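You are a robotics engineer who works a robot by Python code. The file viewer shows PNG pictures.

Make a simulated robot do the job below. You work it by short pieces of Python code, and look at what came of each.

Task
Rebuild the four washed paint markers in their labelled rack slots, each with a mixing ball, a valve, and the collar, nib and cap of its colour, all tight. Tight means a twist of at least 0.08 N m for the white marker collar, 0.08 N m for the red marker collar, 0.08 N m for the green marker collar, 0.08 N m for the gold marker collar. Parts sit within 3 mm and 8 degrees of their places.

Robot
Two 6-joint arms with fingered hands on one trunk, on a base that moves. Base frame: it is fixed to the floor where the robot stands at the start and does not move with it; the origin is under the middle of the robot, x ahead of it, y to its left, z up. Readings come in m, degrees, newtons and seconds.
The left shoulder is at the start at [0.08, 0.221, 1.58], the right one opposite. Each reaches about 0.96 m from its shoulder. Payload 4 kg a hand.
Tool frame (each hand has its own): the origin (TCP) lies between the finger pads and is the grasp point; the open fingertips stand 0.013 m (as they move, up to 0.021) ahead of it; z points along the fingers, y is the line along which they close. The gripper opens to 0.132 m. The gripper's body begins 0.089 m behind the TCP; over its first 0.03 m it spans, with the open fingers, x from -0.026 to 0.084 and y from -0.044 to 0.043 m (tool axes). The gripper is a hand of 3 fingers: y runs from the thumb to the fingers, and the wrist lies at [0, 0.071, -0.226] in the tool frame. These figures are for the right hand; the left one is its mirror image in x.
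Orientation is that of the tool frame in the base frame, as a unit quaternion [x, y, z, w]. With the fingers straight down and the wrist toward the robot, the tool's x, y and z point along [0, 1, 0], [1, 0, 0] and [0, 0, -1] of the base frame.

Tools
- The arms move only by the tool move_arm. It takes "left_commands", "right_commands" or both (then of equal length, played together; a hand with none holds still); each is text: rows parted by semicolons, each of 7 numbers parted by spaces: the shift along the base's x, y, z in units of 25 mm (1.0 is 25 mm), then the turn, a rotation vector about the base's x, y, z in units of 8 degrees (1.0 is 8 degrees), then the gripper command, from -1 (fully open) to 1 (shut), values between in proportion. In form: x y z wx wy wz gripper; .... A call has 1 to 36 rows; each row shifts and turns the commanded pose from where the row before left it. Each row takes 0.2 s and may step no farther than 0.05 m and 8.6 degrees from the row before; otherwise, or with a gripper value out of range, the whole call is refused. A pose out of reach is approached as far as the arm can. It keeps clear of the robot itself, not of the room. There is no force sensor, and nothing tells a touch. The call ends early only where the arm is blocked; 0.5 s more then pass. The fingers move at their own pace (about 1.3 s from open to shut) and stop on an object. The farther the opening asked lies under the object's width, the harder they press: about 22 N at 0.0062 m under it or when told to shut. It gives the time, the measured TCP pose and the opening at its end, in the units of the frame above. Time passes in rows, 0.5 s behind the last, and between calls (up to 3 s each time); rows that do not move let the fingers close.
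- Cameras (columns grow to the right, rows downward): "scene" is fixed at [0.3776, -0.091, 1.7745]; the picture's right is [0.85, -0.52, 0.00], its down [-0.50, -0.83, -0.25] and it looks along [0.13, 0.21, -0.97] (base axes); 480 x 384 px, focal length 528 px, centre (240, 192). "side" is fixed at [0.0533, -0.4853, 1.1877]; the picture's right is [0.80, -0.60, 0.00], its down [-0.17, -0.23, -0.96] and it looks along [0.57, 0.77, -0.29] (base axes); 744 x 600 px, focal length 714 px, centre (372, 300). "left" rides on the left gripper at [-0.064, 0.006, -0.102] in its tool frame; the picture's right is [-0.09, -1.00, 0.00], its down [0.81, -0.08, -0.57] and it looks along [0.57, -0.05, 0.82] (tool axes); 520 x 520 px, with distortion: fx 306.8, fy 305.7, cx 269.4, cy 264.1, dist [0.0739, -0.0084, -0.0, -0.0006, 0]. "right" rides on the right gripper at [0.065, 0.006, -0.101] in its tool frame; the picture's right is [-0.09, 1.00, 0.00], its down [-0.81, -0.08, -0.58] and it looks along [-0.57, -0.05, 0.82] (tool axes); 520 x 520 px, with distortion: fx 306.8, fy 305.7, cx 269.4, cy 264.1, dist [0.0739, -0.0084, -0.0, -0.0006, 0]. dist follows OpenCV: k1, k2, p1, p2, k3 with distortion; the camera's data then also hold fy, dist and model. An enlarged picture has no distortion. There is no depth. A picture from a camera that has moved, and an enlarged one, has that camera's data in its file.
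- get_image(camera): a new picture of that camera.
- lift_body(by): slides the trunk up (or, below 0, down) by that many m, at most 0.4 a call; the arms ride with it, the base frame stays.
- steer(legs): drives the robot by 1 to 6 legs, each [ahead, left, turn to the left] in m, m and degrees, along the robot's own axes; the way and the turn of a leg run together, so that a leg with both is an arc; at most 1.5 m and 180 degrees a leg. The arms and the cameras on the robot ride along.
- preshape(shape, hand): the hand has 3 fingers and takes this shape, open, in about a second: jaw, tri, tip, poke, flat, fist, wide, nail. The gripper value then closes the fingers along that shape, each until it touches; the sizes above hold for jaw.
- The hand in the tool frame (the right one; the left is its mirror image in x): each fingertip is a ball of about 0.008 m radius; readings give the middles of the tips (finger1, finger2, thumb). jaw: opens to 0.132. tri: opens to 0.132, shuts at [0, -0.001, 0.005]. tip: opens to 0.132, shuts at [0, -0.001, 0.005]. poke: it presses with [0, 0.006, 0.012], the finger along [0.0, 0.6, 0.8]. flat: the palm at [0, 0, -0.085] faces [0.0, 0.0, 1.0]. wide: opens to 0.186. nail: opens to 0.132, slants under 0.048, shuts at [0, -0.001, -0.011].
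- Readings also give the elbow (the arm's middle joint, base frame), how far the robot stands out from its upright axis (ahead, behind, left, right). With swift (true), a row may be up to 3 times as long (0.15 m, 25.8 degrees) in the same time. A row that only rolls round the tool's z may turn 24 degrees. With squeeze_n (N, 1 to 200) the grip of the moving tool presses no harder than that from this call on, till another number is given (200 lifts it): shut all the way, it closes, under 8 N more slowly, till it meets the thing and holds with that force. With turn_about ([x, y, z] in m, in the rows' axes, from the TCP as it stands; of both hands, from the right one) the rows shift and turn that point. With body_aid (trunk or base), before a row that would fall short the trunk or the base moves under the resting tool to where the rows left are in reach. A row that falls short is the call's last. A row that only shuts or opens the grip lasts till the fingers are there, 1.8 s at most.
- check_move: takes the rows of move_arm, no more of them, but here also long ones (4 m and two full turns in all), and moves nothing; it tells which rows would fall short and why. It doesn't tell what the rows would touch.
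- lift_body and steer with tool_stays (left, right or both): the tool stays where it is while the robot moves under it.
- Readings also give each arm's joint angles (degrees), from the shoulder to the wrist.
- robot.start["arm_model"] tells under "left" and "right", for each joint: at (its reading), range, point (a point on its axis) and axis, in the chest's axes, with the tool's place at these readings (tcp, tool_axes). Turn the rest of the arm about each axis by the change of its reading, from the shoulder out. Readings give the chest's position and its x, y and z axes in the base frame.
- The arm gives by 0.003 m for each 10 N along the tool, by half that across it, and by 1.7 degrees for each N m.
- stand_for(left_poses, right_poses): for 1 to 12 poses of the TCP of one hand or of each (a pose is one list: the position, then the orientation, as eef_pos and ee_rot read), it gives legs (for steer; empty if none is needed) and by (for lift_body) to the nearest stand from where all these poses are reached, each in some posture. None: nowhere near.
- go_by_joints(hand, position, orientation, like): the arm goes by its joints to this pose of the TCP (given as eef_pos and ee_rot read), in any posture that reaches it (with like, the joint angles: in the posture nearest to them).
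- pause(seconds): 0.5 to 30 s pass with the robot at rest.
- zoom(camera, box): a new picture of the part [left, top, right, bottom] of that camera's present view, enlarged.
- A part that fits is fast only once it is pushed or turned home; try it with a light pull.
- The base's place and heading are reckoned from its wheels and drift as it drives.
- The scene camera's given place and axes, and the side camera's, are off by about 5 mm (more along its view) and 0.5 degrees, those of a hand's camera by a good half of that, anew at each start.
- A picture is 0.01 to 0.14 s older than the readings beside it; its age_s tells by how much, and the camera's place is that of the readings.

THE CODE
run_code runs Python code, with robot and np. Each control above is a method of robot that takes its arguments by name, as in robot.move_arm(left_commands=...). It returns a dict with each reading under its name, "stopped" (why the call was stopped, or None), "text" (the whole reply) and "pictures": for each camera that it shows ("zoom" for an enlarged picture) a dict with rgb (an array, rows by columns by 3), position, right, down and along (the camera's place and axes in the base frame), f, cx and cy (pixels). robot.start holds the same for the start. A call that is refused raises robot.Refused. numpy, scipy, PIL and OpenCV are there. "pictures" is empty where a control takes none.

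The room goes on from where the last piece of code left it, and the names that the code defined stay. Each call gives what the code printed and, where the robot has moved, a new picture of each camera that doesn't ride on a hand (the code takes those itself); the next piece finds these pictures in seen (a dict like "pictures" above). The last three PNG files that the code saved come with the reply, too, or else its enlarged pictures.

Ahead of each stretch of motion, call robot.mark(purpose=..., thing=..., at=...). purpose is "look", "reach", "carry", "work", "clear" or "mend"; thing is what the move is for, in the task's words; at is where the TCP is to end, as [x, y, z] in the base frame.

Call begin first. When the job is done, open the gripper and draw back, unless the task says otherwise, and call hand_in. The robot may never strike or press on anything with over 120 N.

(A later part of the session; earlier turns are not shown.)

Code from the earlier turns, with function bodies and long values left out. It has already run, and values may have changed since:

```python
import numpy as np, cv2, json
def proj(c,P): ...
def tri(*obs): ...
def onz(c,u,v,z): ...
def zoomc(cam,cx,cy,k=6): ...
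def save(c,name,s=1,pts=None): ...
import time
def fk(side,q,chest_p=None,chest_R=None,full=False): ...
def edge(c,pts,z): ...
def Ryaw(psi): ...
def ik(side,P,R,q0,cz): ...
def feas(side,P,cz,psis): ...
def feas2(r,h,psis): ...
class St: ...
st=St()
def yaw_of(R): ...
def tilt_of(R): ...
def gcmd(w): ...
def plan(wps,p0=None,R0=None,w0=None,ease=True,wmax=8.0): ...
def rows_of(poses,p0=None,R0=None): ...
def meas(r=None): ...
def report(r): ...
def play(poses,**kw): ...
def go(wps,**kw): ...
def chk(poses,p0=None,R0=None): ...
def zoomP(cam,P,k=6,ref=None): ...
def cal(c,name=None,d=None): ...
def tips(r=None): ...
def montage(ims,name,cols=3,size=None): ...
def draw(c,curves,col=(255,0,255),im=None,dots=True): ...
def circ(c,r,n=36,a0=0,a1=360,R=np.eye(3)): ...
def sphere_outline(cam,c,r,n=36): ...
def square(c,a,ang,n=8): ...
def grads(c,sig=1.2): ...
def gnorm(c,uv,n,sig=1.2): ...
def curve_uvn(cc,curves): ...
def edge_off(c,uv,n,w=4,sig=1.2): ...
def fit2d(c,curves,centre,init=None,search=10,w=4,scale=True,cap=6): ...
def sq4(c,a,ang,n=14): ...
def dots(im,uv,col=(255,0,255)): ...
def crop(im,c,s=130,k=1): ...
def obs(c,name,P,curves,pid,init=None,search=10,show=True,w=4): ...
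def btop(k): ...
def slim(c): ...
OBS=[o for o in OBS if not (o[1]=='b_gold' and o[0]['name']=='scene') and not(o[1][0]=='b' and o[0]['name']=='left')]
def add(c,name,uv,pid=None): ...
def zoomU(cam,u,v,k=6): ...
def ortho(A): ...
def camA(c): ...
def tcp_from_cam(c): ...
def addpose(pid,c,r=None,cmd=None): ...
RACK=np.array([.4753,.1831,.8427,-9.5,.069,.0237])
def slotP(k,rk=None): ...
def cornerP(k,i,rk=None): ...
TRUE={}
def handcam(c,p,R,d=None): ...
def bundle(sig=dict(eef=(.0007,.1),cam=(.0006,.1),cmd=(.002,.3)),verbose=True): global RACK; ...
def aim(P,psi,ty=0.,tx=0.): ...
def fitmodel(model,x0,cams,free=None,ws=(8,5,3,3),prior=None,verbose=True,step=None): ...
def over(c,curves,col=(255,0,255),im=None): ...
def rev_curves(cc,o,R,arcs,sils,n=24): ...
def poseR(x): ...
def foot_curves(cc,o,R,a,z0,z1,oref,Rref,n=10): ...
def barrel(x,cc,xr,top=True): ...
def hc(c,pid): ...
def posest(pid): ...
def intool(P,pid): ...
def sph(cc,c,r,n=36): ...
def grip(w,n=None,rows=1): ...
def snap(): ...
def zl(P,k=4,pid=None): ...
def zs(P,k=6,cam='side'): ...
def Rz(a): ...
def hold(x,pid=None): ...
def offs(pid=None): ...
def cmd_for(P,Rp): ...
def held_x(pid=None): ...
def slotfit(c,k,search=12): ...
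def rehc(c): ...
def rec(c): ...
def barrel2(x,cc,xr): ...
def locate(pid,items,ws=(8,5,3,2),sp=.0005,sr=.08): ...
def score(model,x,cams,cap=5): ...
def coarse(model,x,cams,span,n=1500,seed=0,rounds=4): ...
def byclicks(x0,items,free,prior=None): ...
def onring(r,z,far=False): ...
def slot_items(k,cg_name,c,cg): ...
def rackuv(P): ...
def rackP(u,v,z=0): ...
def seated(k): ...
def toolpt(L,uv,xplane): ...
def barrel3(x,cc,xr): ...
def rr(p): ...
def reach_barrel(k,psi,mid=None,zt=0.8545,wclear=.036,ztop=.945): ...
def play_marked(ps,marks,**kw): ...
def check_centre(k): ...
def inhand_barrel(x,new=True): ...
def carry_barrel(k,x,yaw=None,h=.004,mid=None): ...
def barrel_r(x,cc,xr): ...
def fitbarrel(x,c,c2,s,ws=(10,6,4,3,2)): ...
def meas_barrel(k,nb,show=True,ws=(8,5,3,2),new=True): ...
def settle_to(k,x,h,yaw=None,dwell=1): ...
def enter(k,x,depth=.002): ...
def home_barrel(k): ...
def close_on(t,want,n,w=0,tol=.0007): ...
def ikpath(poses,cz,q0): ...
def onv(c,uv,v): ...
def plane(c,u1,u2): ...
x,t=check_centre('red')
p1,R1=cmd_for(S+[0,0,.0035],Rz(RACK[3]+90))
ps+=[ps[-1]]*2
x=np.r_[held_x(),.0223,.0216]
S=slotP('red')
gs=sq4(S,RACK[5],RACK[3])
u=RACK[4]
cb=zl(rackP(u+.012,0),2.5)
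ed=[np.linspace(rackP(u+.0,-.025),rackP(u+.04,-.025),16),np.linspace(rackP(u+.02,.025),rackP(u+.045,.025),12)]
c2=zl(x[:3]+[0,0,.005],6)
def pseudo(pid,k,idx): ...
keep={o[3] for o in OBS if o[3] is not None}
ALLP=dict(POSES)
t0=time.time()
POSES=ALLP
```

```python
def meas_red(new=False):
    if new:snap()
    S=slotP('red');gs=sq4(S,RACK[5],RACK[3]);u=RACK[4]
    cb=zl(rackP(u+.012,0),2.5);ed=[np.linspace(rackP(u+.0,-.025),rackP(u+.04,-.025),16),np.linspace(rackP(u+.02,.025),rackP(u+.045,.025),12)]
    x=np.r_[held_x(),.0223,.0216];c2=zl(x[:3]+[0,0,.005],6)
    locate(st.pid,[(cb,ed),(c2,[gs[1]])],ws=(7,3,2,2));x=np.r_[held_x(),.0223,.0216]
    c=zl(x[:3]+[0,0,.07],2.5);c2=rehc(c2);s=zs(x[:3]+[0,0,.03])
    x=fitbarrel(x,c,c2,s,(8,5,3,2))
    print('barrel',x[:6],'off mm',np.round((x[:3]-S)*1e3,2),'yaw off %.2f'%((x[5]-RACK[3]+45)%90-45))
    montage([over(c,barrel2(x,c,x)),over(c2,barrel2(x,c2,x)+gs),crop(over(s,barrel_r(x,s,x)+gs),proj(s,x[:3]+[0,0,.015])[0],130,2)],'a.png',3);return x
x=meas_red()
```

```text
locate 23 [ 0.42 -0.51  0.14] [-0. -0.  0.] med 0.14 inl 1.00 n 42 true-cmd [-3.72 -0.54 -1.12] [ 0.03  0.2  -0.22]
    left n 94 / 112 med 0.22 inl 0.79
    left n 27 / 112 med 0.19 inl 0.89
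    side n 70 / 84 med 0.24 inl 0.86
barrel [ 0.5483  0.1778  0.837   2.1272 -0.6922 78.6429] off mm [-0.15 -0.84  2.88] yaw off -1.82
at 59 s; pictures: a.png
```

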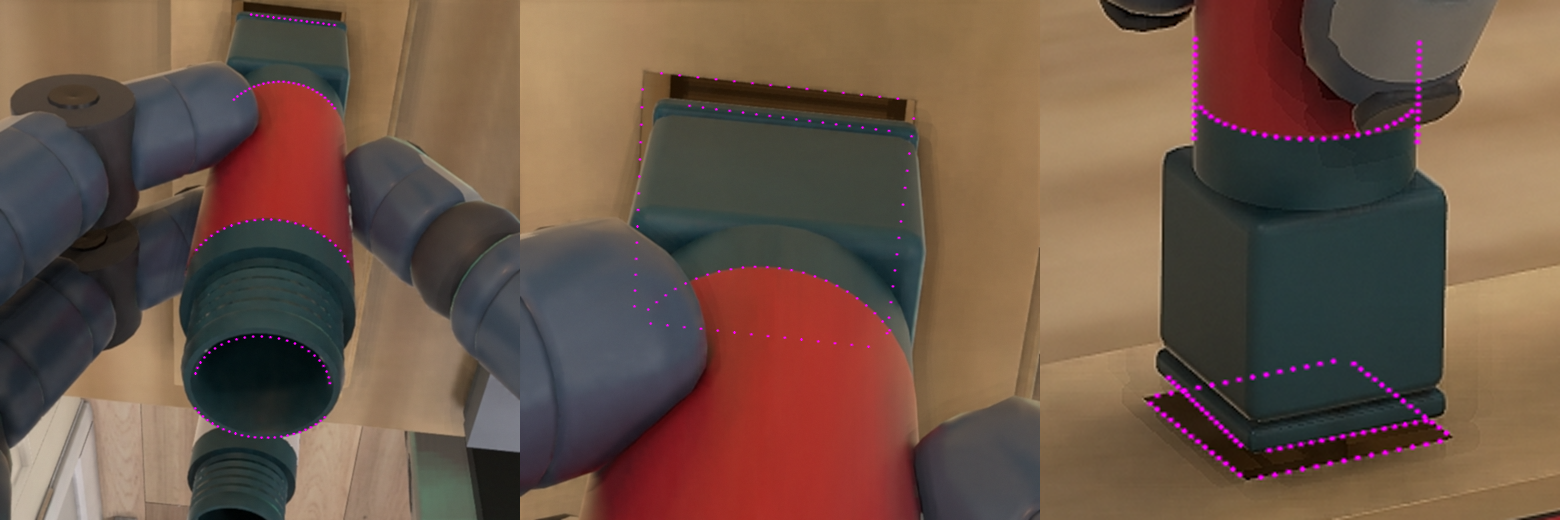

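```python
r=settle_to('red',x,.0012,dwell=2)
x=meas_red(True)
```

```text
shift [ 0.87  2.8  -1.53] [-2.15  0.65  1.81]
t 60.0 stopped None pos [0.5492 0.177  0.8894] err mm [-2.6  0.6 -0. ] yaw 82.43 rot err [0.04 0.27 0.03] w 0.0118 chest [0.0062, 0.0012, 1.5563] q [2.7, 16.7, 0.0, 64.4, 38.4, -89.7, 76.6]
pose 24 [0.5486 0.1777 0.8895] true-cmd [-3.2  1.3  0.1]
locate 24 [-0.19 -0.14 -0.  ] [-0.  0. -0.] med 0.13 inl 1.00 n 42 true-cmd [-3.4   1.13  0.11] [0.12 0.28 0.06]
    left n 98 / 112 med 0.45 inl 0.73
    left n 30 / 112 med 0.14 inl 0.93
    side n 72 / 84 med 0.22 inl 0.83
barrel [ 0.5484  0.1803  0.8362 -0.0243  0.2049 80.5263] off mm [-0.05  1.63  2.05] yaw off 0.06
at 60 s; pictures: scene, side, a.png
```

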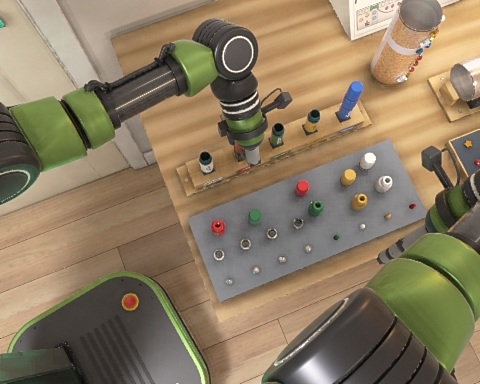

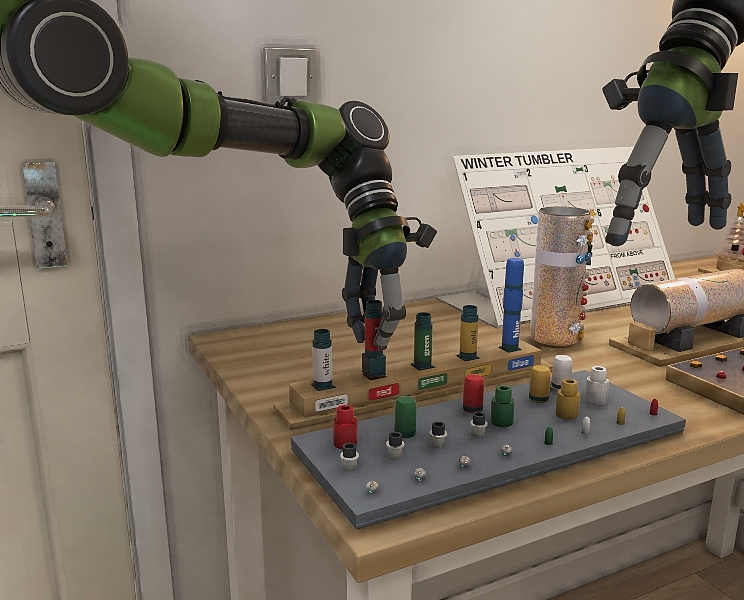

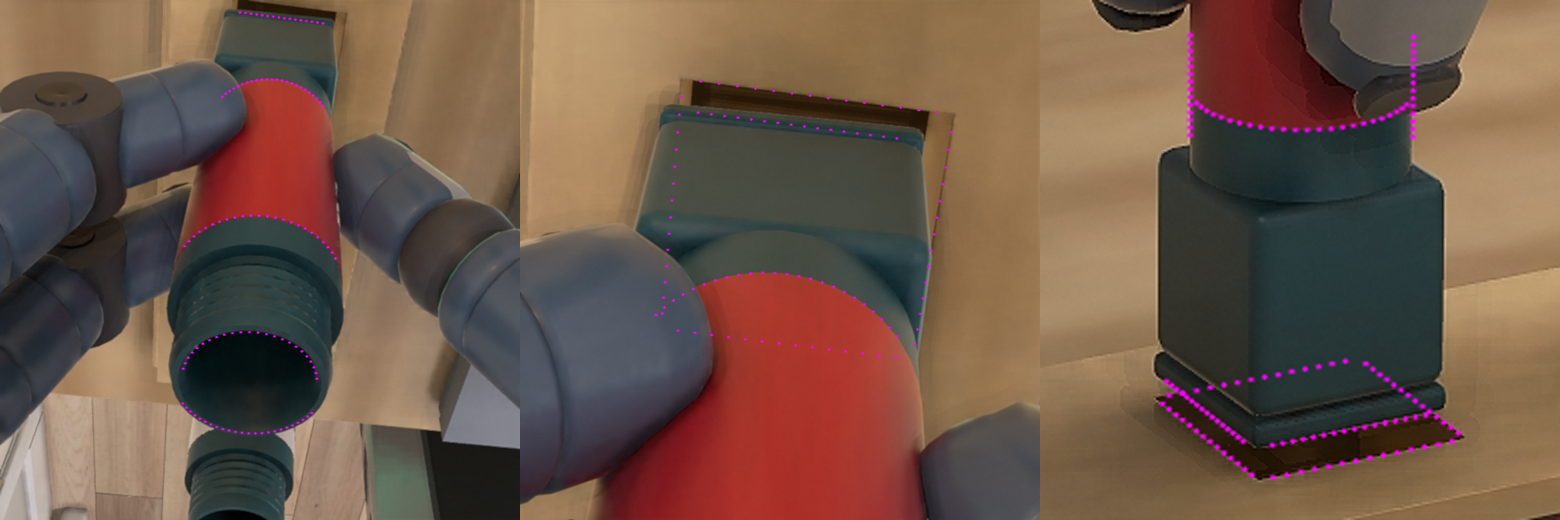

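```python
hold(x);p=st.p+np.r_[S[:2]-x[:2],-.0007]
r=play([(p,st.R,0)]*2)
x=meas_red(True)
```

```text
t 60.6 stopped None pos [0.5501 0.1737 0.8891] err mm [-1.7 -0.5  0.4] yaw 82.43 rot err [0.04 0.27 0.03] w 0.0118 chest [0.0061, 0.001, 1.5563] q [2.5, 16.7, 0.0, 64.2, 38.4, -89.4, 76.7]
pose 25 [0.5492 0.1752 0.8884] true-cmd [-2.6  0.9 -0.3]
locate 25 [-0.95  0.34  0.01] [0. 0. 0.] med 0.19 inl 1.00 n 42 true-cmd [-3.58  1.27 -0.34] [0.1  0.28 0.04]
    left n 97 / 112 med 0.52 inl 0.71
    left n 30 / 112 med 0.14 inl 1.00
    side n 74 / 84 med 0.25 inl 0.92
barrel [ 0.5482  0.1783  0.8352  0.0731  0.3197 82.8666] off mm [-0.28 -0.34  1.05] yaw off 2.40
at 61 s; pictures: scene, side, a.png
```

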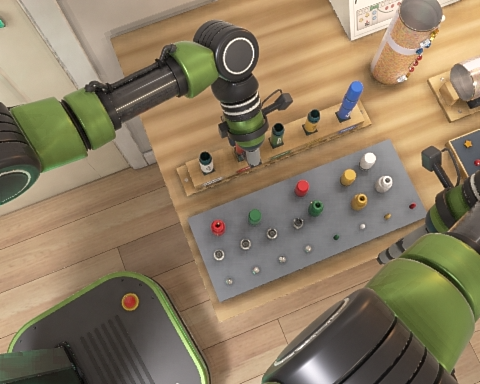

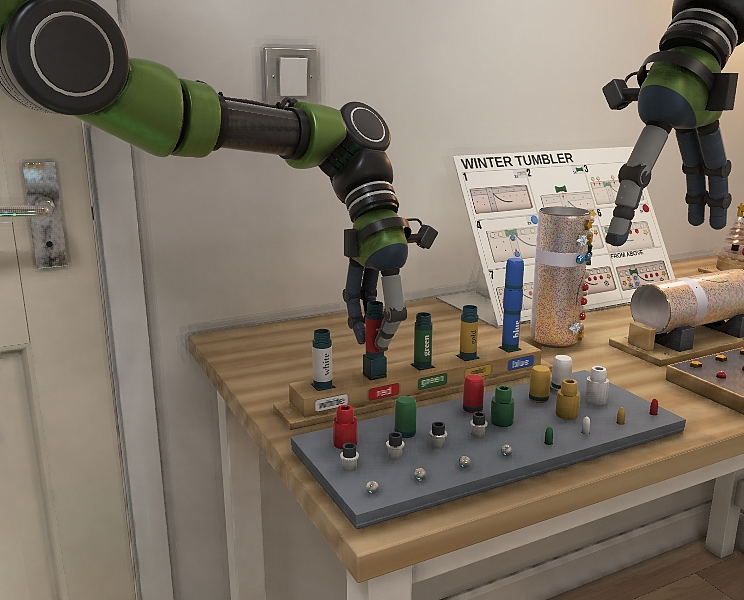

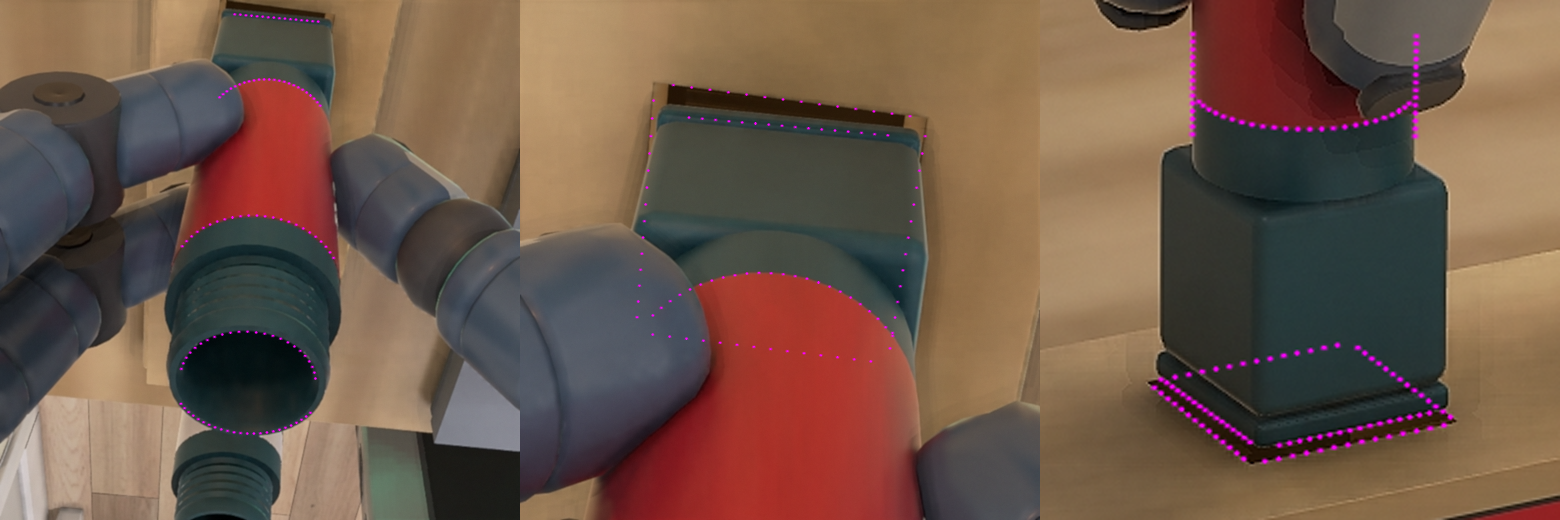

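```python
c2=zl(x[:3]+[0,0,.005],6);s=zs(x[:3]+[0,0,.01])
def lip(x,cc,xr): return foot_curves(cc,x[:3],poseR(x),x[7],0.0008,0,xr[:3],poseR(xr),30)
y=x.copy();y[5]=81.8;y[7]=.0228
y=fitmodel(lip,y,[c2],[5,7],ws=(2.5,2,1.5));print(y)
def lips(x,cc,xr): return foot_curves(cc,x[:3],poseR(x),x[6],0.0003,0,xr[:3],poseR(xr),30)
y2=fitmodel(lips,y,[s],[0,1,5],ws=(2.5,2,1.5));print(y2,(y2[:3]-S)*1e3)
save(over(c2,lip(y,c2,y)),'a.png',1.5)
```

```text
left n 30 / 30 med 0.12 inl 1.00
[ 0.5482  0.1783  0.8352  0.0731  0.3197 82.3197  0.0223  0.023 ]
    side n 59 / 60 med 0.21 inl 0.97
[ 0.5481  0.1785  0.8352  0.0731  0.3197 83.1436  0.0223  0.023 ] [-0.2336  0.3939  0.9989]
at 61 s; pictures: a.png
```

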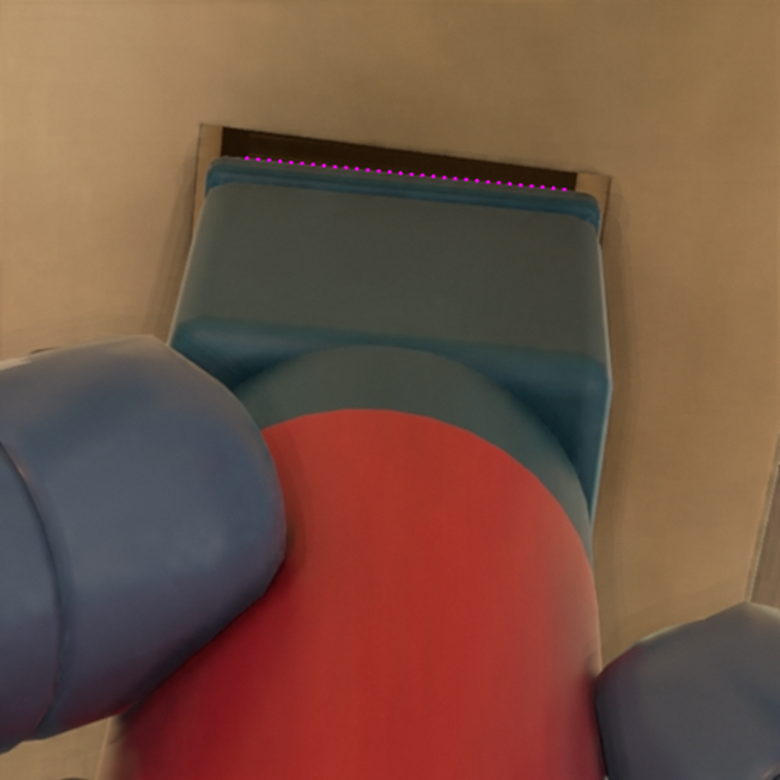

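```python
x[5]=82.3;x[1]+=.0001
r=enter('red',x,.0016)
```

```text
shift [0.19 0.24 0.  ]
t 61.7 stopped None pos [0.55   0.1748 0.8869] err mm [-2.   0.3  0.8] yaw 80.82 rot err [0.05 0.4  0.26] w 0.0118 chest [0.006, 0.001, 1.5563] q [2.4, 17.3, 0.0, 63.1, 38.2, -90.1, 75.1]
pose 26 [0.5488 0.1755 0.8866] true-cmd [-3.2  1.   0.5]
at 62 s; pictures: scene, side, a.png
```

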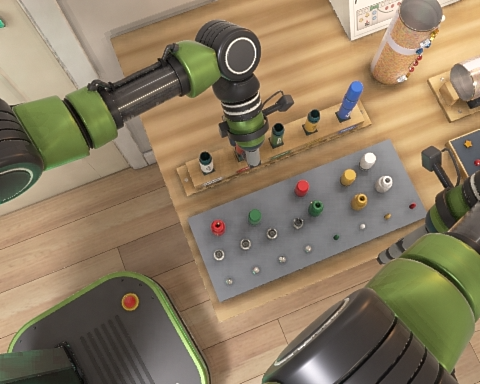

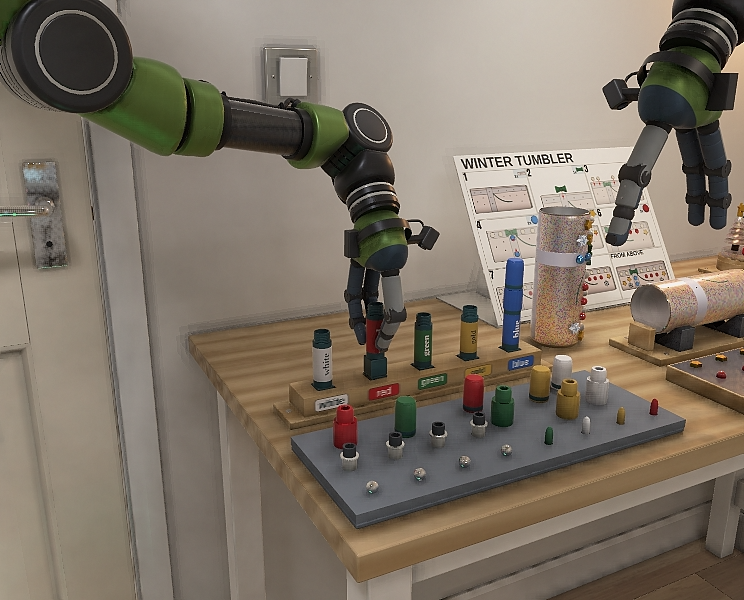

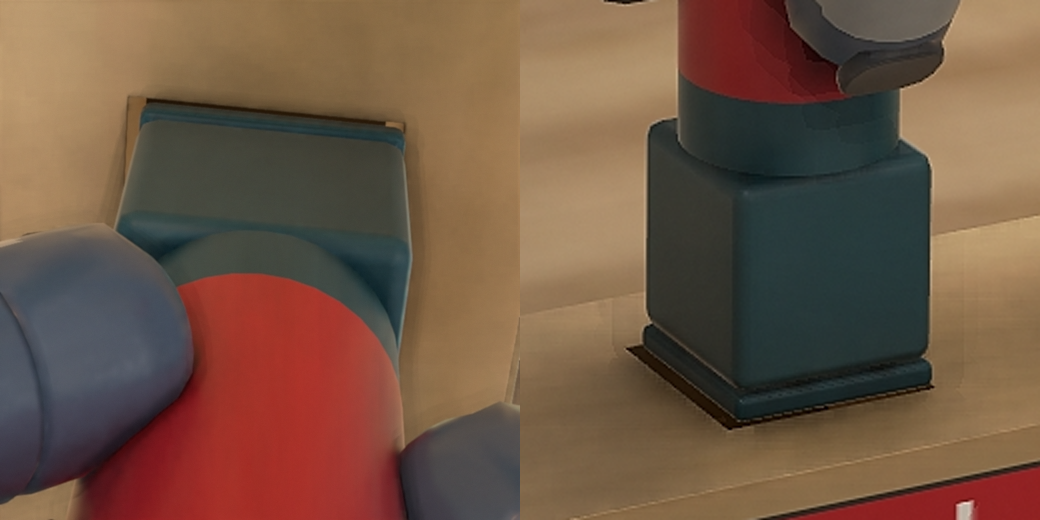

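```python
S=slotP('red');x=meas_red(False)
c2=zl(x[:3]+[0,0,.005],6);s=zs(x[:3]+[0,0,.01])
y=x.copy();y[5]=80.5;y[7]=.023
y=fitmodel(lambda x,cc,xr:(lips if cc['name']=='side' else lip)(x,cc,xr),y,[c2,s],[0,1,2,5],ws=(2.5,2,1.5));print(y,Rz(-RACK[3])@(y[:3]-S)*1e3,Rz(-RACK[3])@(x[:3]-S)*1e3)
save(crop(s['rgb'],proj(s,S+[0,0,.005])[0],100,5),'b.png')
```

```text
locate 26 [-0.34 -0.06 -0.08] [-0.  0. -0.] med 0.26 inl 0.61 n 41 true-cmd [-3.51  0.91  0.41] [0.12 0.37 0.16]
    left n 102 / 112 med 0.48 inl 0.75
    left n 31 / 112 med 0.09 inl 1.00
    side n 70 / 84 med 0.27 inl 0.91
barrel [ 0.5488  0.178   0.8342 -0.0344  0.4347 81.0202] off mm [ 0.34 -0.6   0.07] yaw off 0.56
    left n 30 / 30 med 0.12 inl 1.00
    side n 60 / 60 med 0.23 inl 1.00
[ 0.5491  0.1787  0.8339 -0.0344  0.4347 80.6847  0.0223  0.023 ] [ 0.6819  0.2021 -0.2166] [ 0.4366 -0.5382  0.0677]
at 62 s; pictures: a.png, b.png
```

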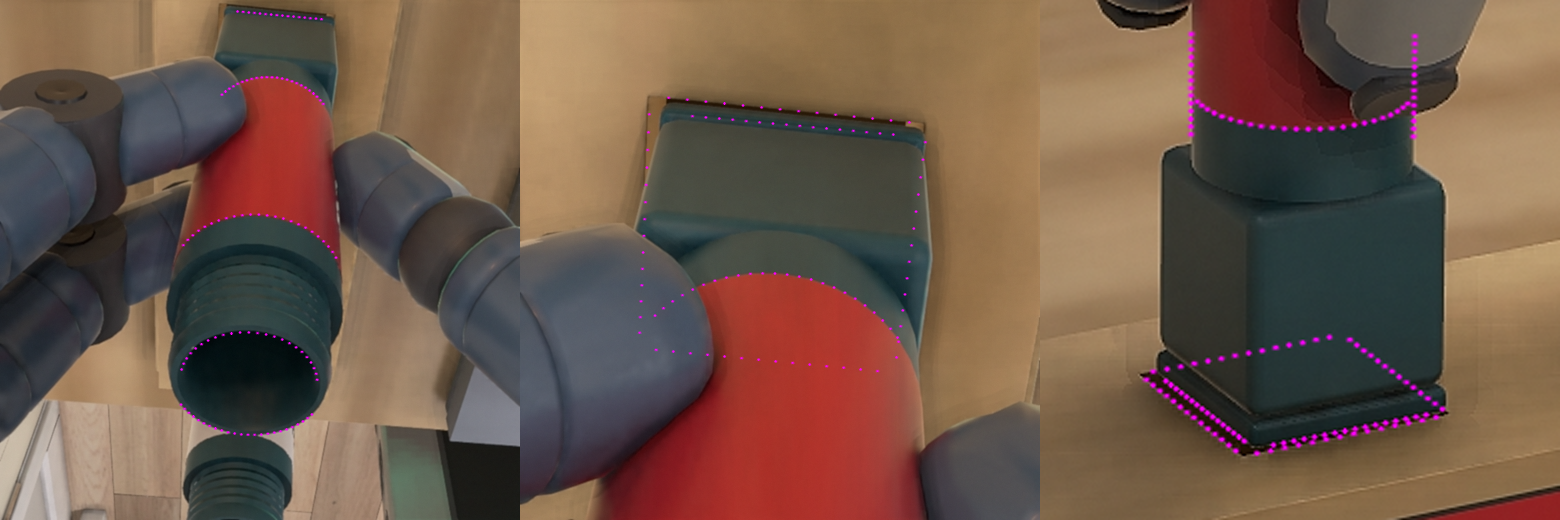

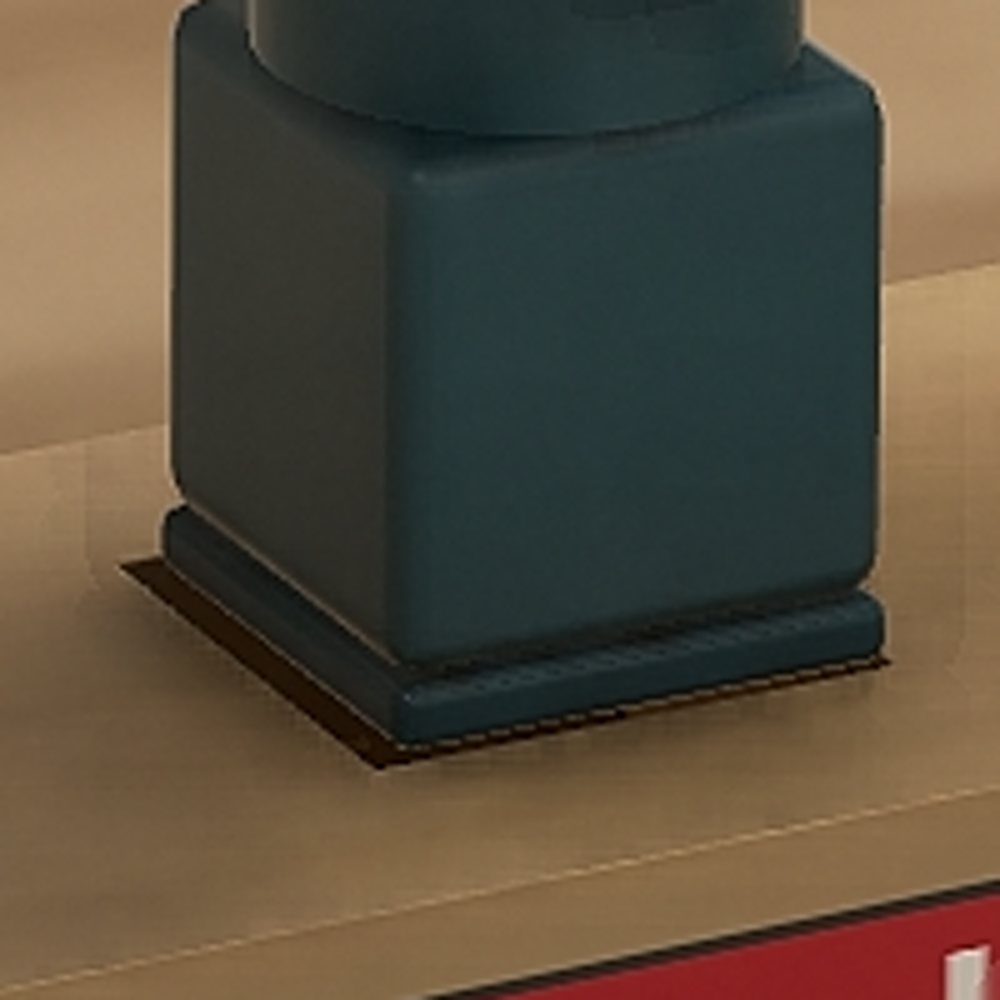

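```python
d=Rz(RACK[3])@np.array([-.0005,.00055,0]);p=st.p+d
r=play([(p+[0,0,.0015],st.R,0),(p+[0,0,.0015],st.R,0),(p+[0,0,.0005],st.R,0),(p+[0,0,-.0006],st.R,0)])
snap();x=np.r_[held_x(),.0223,.0216];c2=zl(x[:3]+[0,0,.005],6);s=zs(x[:3]+[0,0,.03])
montage([c2,crop(s['rgb'],proj(s,S+[0,0,.012])[0],130,2)],'a.png',2)
```

```text
t 62.7 stopped None pos [0.5483 0.1754 0.8869] err mm [-3.3  0.3  1.4] yaw 80.82 rot err [0.05 0.4  0.26] w 0.013 chest [0.0059, 0.001, 1.5563] q [2.5, 17.4, 0.0, 62.9, 38.1, -90.0, 75.0]
pose 27 [0.5485 0.1762 0.8869] true-cmd [-3.1  1.   1.4]
at 63 s; pictures: scene, side, a.png
```

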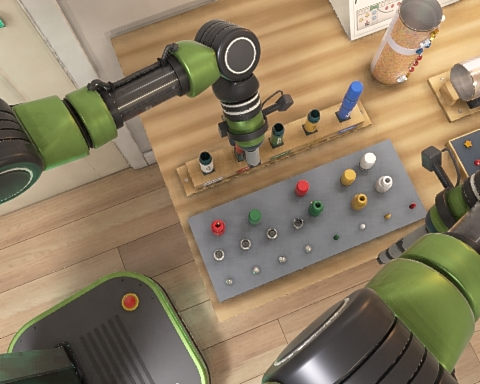

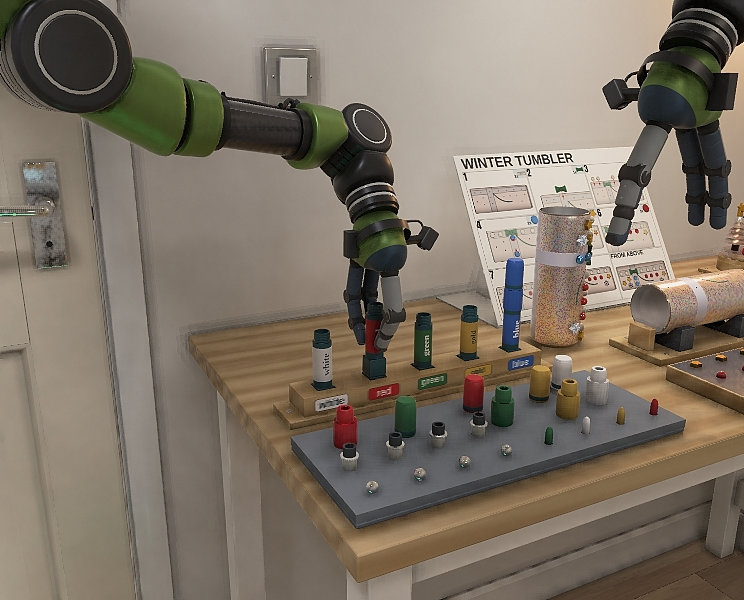

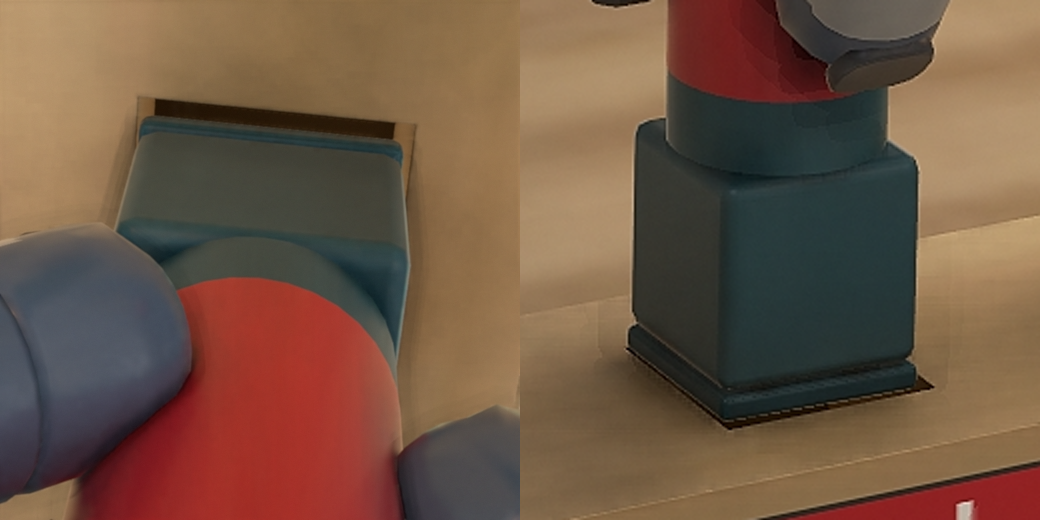

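```python
x=meas_red(False);print(Rz(-RACK[3])@(x[:3]-S)*1e3)
d=np.r_[(S-x[:3])[:2]*.8,0];p=st.p+d+[0,0,.0024]
r=play([(p,st.R,0)]*2)
x=meas_red(True);print(Rz(-RACK[3])@(x[:3]-S)*1e3)
```

```text
locate 27 [ 0.23  0.02 -0.11] [ 0. -0. -0.] med 0.14 inl 0.90 n 42 true-cmd [-2.88  1.07  1.26] [0.14 0.39 0.14]
    left n 93 / 112 med 0.42 inl 0.56
    left n 36 / 112 med 0.27 inl 1.00
    side n 57 / 84 med 0.24 inl 0.95
barrel [ 0.5478  0.179   0.8332 -0.1683  1.0596 80.6262] off mm [-0.64  0.33 -0.88] yaw off 0.16
[-0.6854  0.2151 -0.8773]
t 63.2 stopped None pos [0.5478 0.1753 0.8874] err mm [-4.3  0.5 -0.5] yaw 80.82 rot err [0.06 0.51 0.26] w 0.0131 chest [0.0061, 0.0011, 1.5562] q [2.5, 17.3, 0.0, 63.2, 38.1, -90.2, 75.1]
pose 28 [0.548  0.1761 0.8873] true-cmd [-4.1  1.2 -0.5]
locate 28 [ 0.02  0.21 -1.62] [0. 0. 0.] med 0.15 inl 0.88 n 42 true-cmd [-4.11  1.42 -2.16] [0.16 0.48 0.13]
    left n 104 / 112 med 0.20 inl 0.78
    left n 34 / 112 med 0.24 inl 0.94
    side n 70 / 84 med 0.48 inl 0.80
barrel [ 0.5471  0.1784  0.8339 -0.656   2.1014 78.9796] off mm [-1.37 -0.19 -0.25] yaw off -1.48
[-1.3142 -0.4182 -0.2479]
at 63 s; pictures: scene, side, a.png
```

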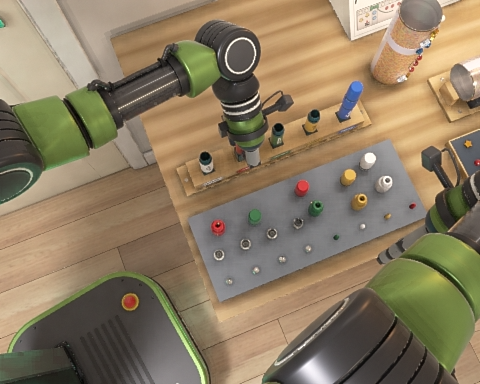

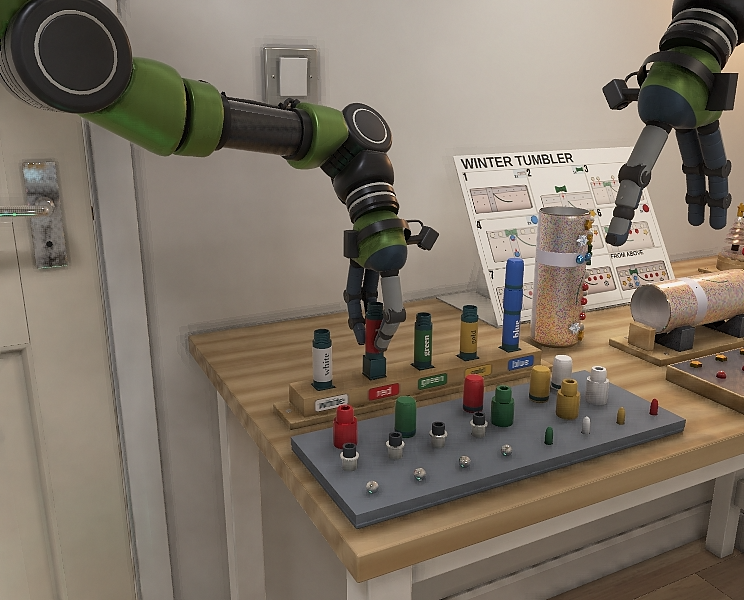

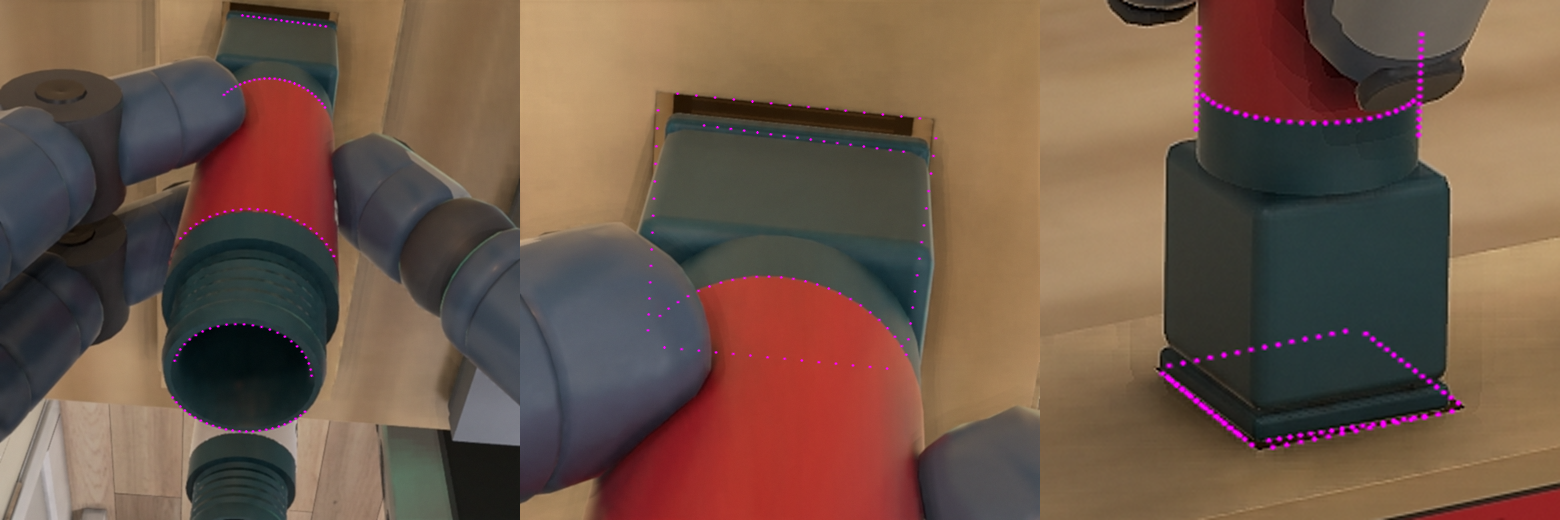

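```python
p=st.p+Rz(RACK[3])@np.array([.0009,.0003,0])
r=play([(p+[0,0,-.0002],st.R,0),(p+[0,0,-.0005],st.R,0),(p+[0,0,-.0017],st.R,0),(p+[0,0,-.003],st.R,0)])
snap();x=np.r_[held_x(),.0223,.0216];c2=zl(x[:3]+[0,0,.005],6);s=zs(x[:3]+[0,0,.03])
montage([c2,crop(s['rgb'],proj(s,S+[0,0,.012])[0],130,2)],'a.png',2)
```

```text
t 64.3 stopped None pos [0.5503 0.1759 0.8861] err mm [-2.7  0.9  1.2] yaw 80.82 rot err [0.05 0.4  0.26] w 0.0133 chest [0.0056, 0.0011, 1.5563] q [2.5, 17.6, 0.0, 62.5, 38.1, -89.9, 74.9]
pose 29 [0.5499 0.1752 0.886 ] true-cmd [-3.2  0.2  1.1]
at 64 s; pictures: scene, side, a.png
```

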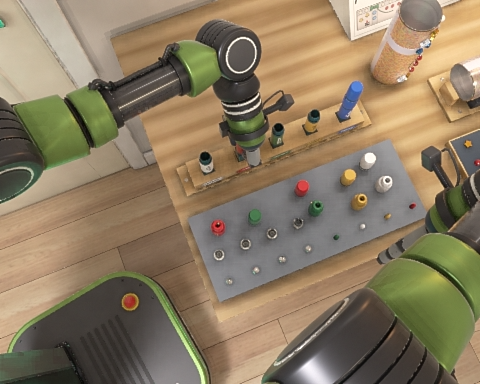

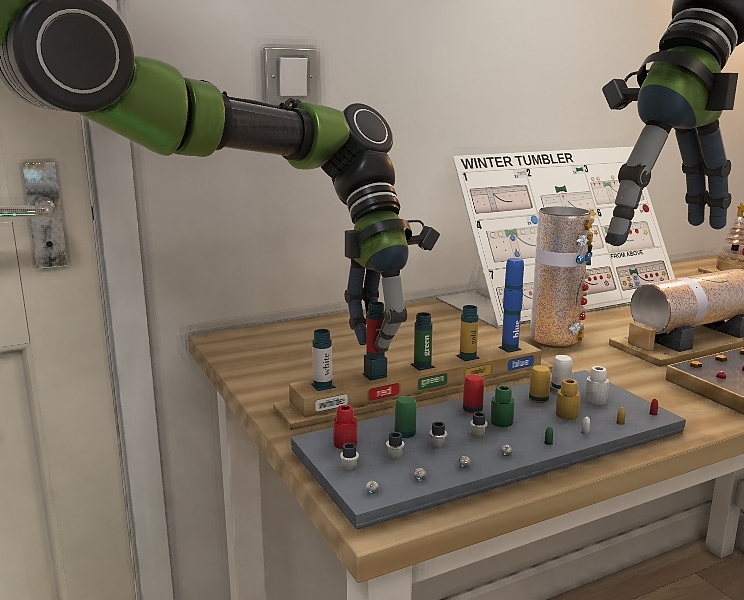

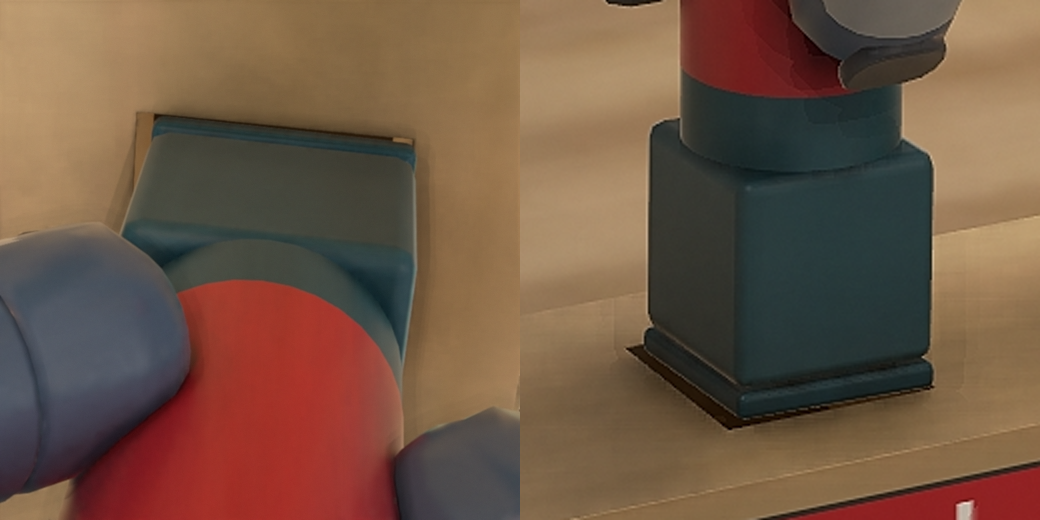

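```python
def ruv(u,v,z=0): return Rz(RACK[3])@np.array([u,v,z])*1e-3
p=st.p
r=play([(p+ruv(-.3,.6,.6),st.R,0),(p+ruv(-.7,1.3,.6),st.R,0),(p+ruv(-.7,1.3,.2),st.R,0),(p+ruv(-.6,1.1,-.6),st.R,0)])
snap();x=np.r_[held_x(),.0223,.0216];c2=zl(x[:3]+[0,0,.005],6);s=zs(x[:3]+[0,0,.03])
montage([c2,crop(s['rgb'],proj(s,S+[0,0,.012])[0],130,2)],'a.png',2)
```

```text
t 65.4 stopped None pos [0.5491 0.177  0.8861] err mm [-3.5  0.8  1.8] yaw 80.60 rot err [-0.07  0.41  0.04] w 0.0133 chest [0.0057, 0.001, 1.5563] q [2.7, 17.5, 0.0, 62.7, 38.2, -90.0, 74.7]
pose 30 [0.5492 0.1776 0.8857] true-cmd [-3.4  1.4  1.4]
at 65 s; pictures: scene, side, a.png
```

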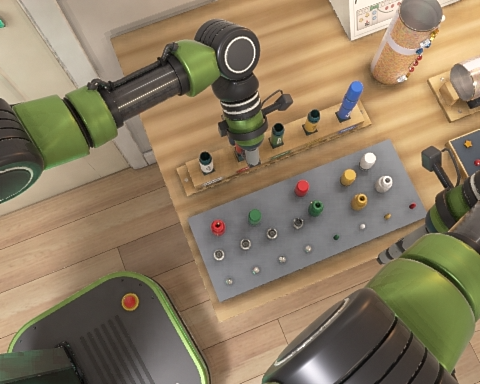

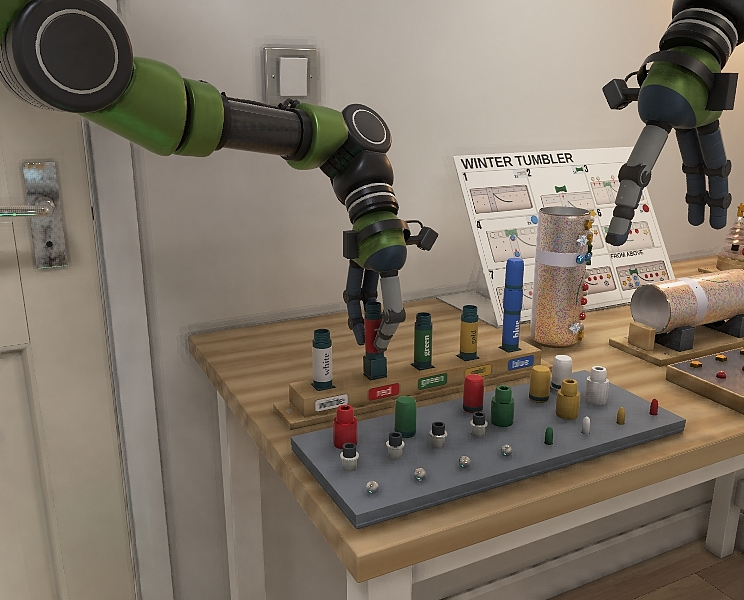

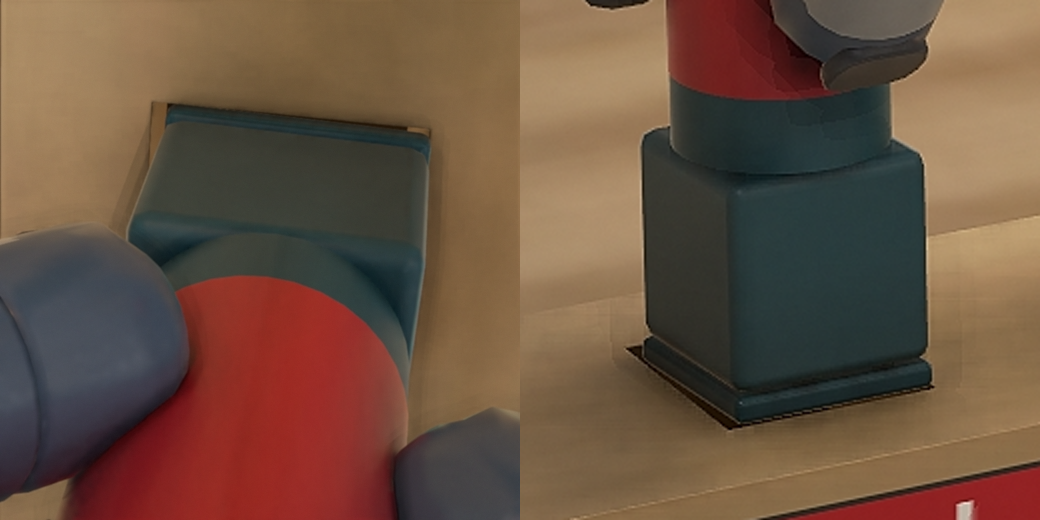

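```python
p=st.p
r=play([(p+ruv(0,0,.9),st.R,0),(p+ruv(0,0,1.7),st.R,0)])
snap();x=np.r_[held_x(),.0223,.0216];c2=zl(x[:3]+[0,0,.005],6);s=zs(x[:3]+[0,0,.03])
montage([c2,crop(s['rgb'],proj(s,S+[0,0,.012])[0],130,2)],'a.png',2)
```

```text
t 66.0 stopped None pos [0.5492 0.1769 0.886 ] err mm [-3.4  0.7  0. ] yaw 80.60 rot err [-0.07  0.41  0.04] w 0.0133 chest [0.0057, 0.001, 1.5563] q [2.7, 17.5, 0.0, 62.6, 38.1, -90.0, 74.7]
pose 31 [0.5493 0.1775 0.8856] true-cmd [-3.4  1.3 -0.3]
at 66 s; pictures: scene, side, a.png
```

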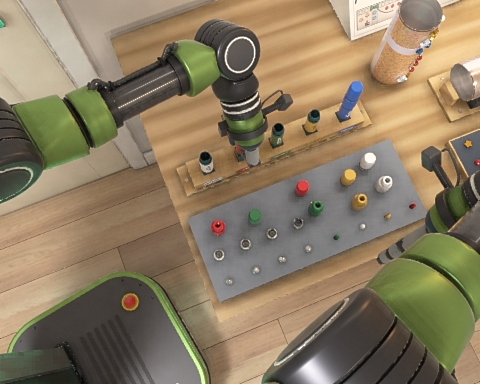

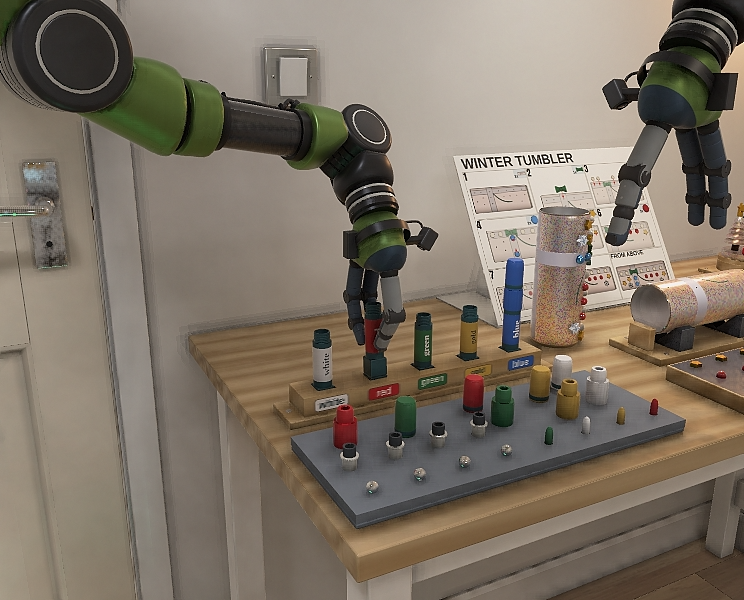

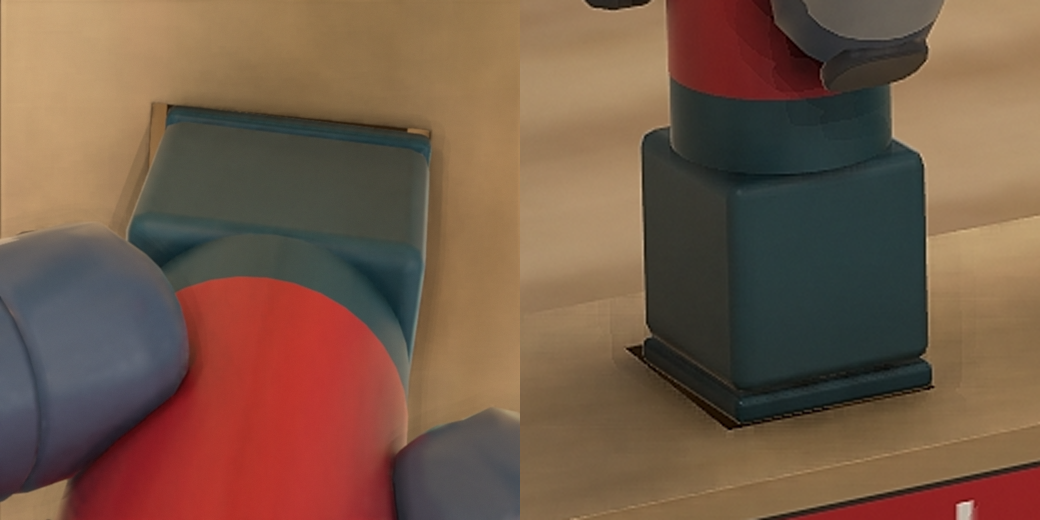

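```python
p=st.p
r=play([(p+ruv(0,0,.8),st.R,0),(p+ruv(0,0,1.4),st.R,0)])
snap();x=np.r_[held_x(),.0223,.0216];c2=zl(x[:3]+[0,0,.005],6);s=zs(x[:3]+[0,0,.03])
montage([c2,crop(s['rgb'],proj(s,S+[0,0,.012])[0],130,2)],'a.png',2)
```

```text
t 66.8 stopped None pos [0.5503 0.1764 0.8884] err mm [-2.3  0.2  1. ] yaw 80.60 rot err [-0.07  0.41  0.04] w 0.0126 chest [0.0062, 0.001, 1.5562] q [2.6, 17.3, 0.0, 63.2, 38.1, -90.3, 75.0]
pose 32 [0.5491 0.1766 0.8876] true-cmd [-3.5  0.4  0.3]
at 67 s; pictures: scene, side, a.png
```

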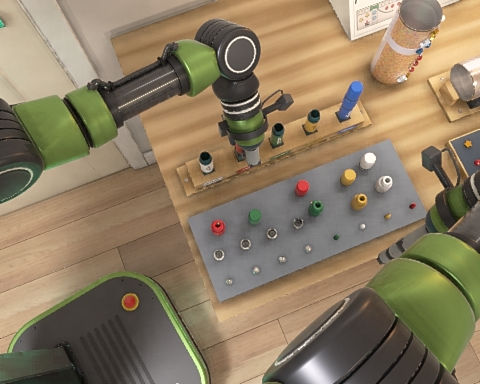

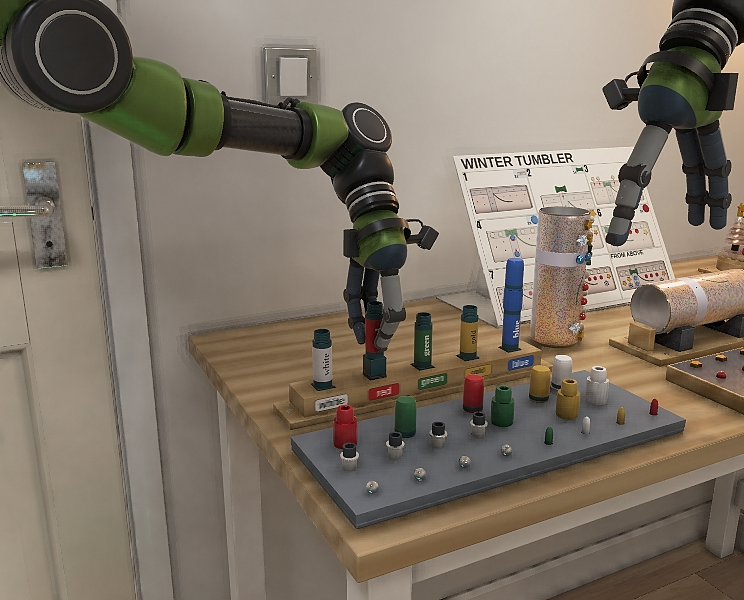

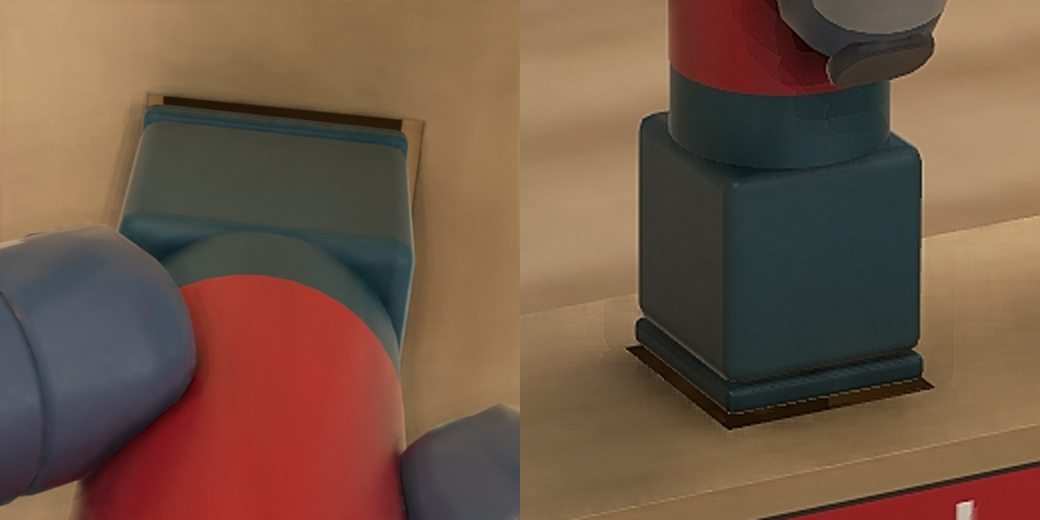

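```python
p=st.p
r=play([(p+ruv(-.2,-.55,-.6),st.R,0),(p+ruv(-.2,-.55,-1.2),st.R,0),(p+ruv(-.2,-.55,-2.4),st.R,0),(p+ruv(-.2,-.55,-3.4),st.R,0)])
snap();x=np.r_[held_x(),.0223,.0216];c2=zl(x[:3]+[0,0,.005],6);s=zs(x[:3]+[0,0,.03])
montage([c2,crop(s['rgb'],proj(s,S+[0,0,.012])[0],130,2)],'a.png',2)
```

```text
t 68.2 stopped None pos [0.5508 0.1763 0.887 ] err mm [-1.5  0.6  3. ] yaw 80.82 rot err [0.05 0.4  0.26] w 0.0125 chest [0.0048, 0.0006, 1.5585] q [2.6, 17.5, 0.0, 62.6, 38.1, -90.0, 74.8]
pose 33 [0.5497 0.1762 0.8866] true-cmd [-2.6  0.6  2.6]
at 68 s; pictures: scene, side, a.png
```

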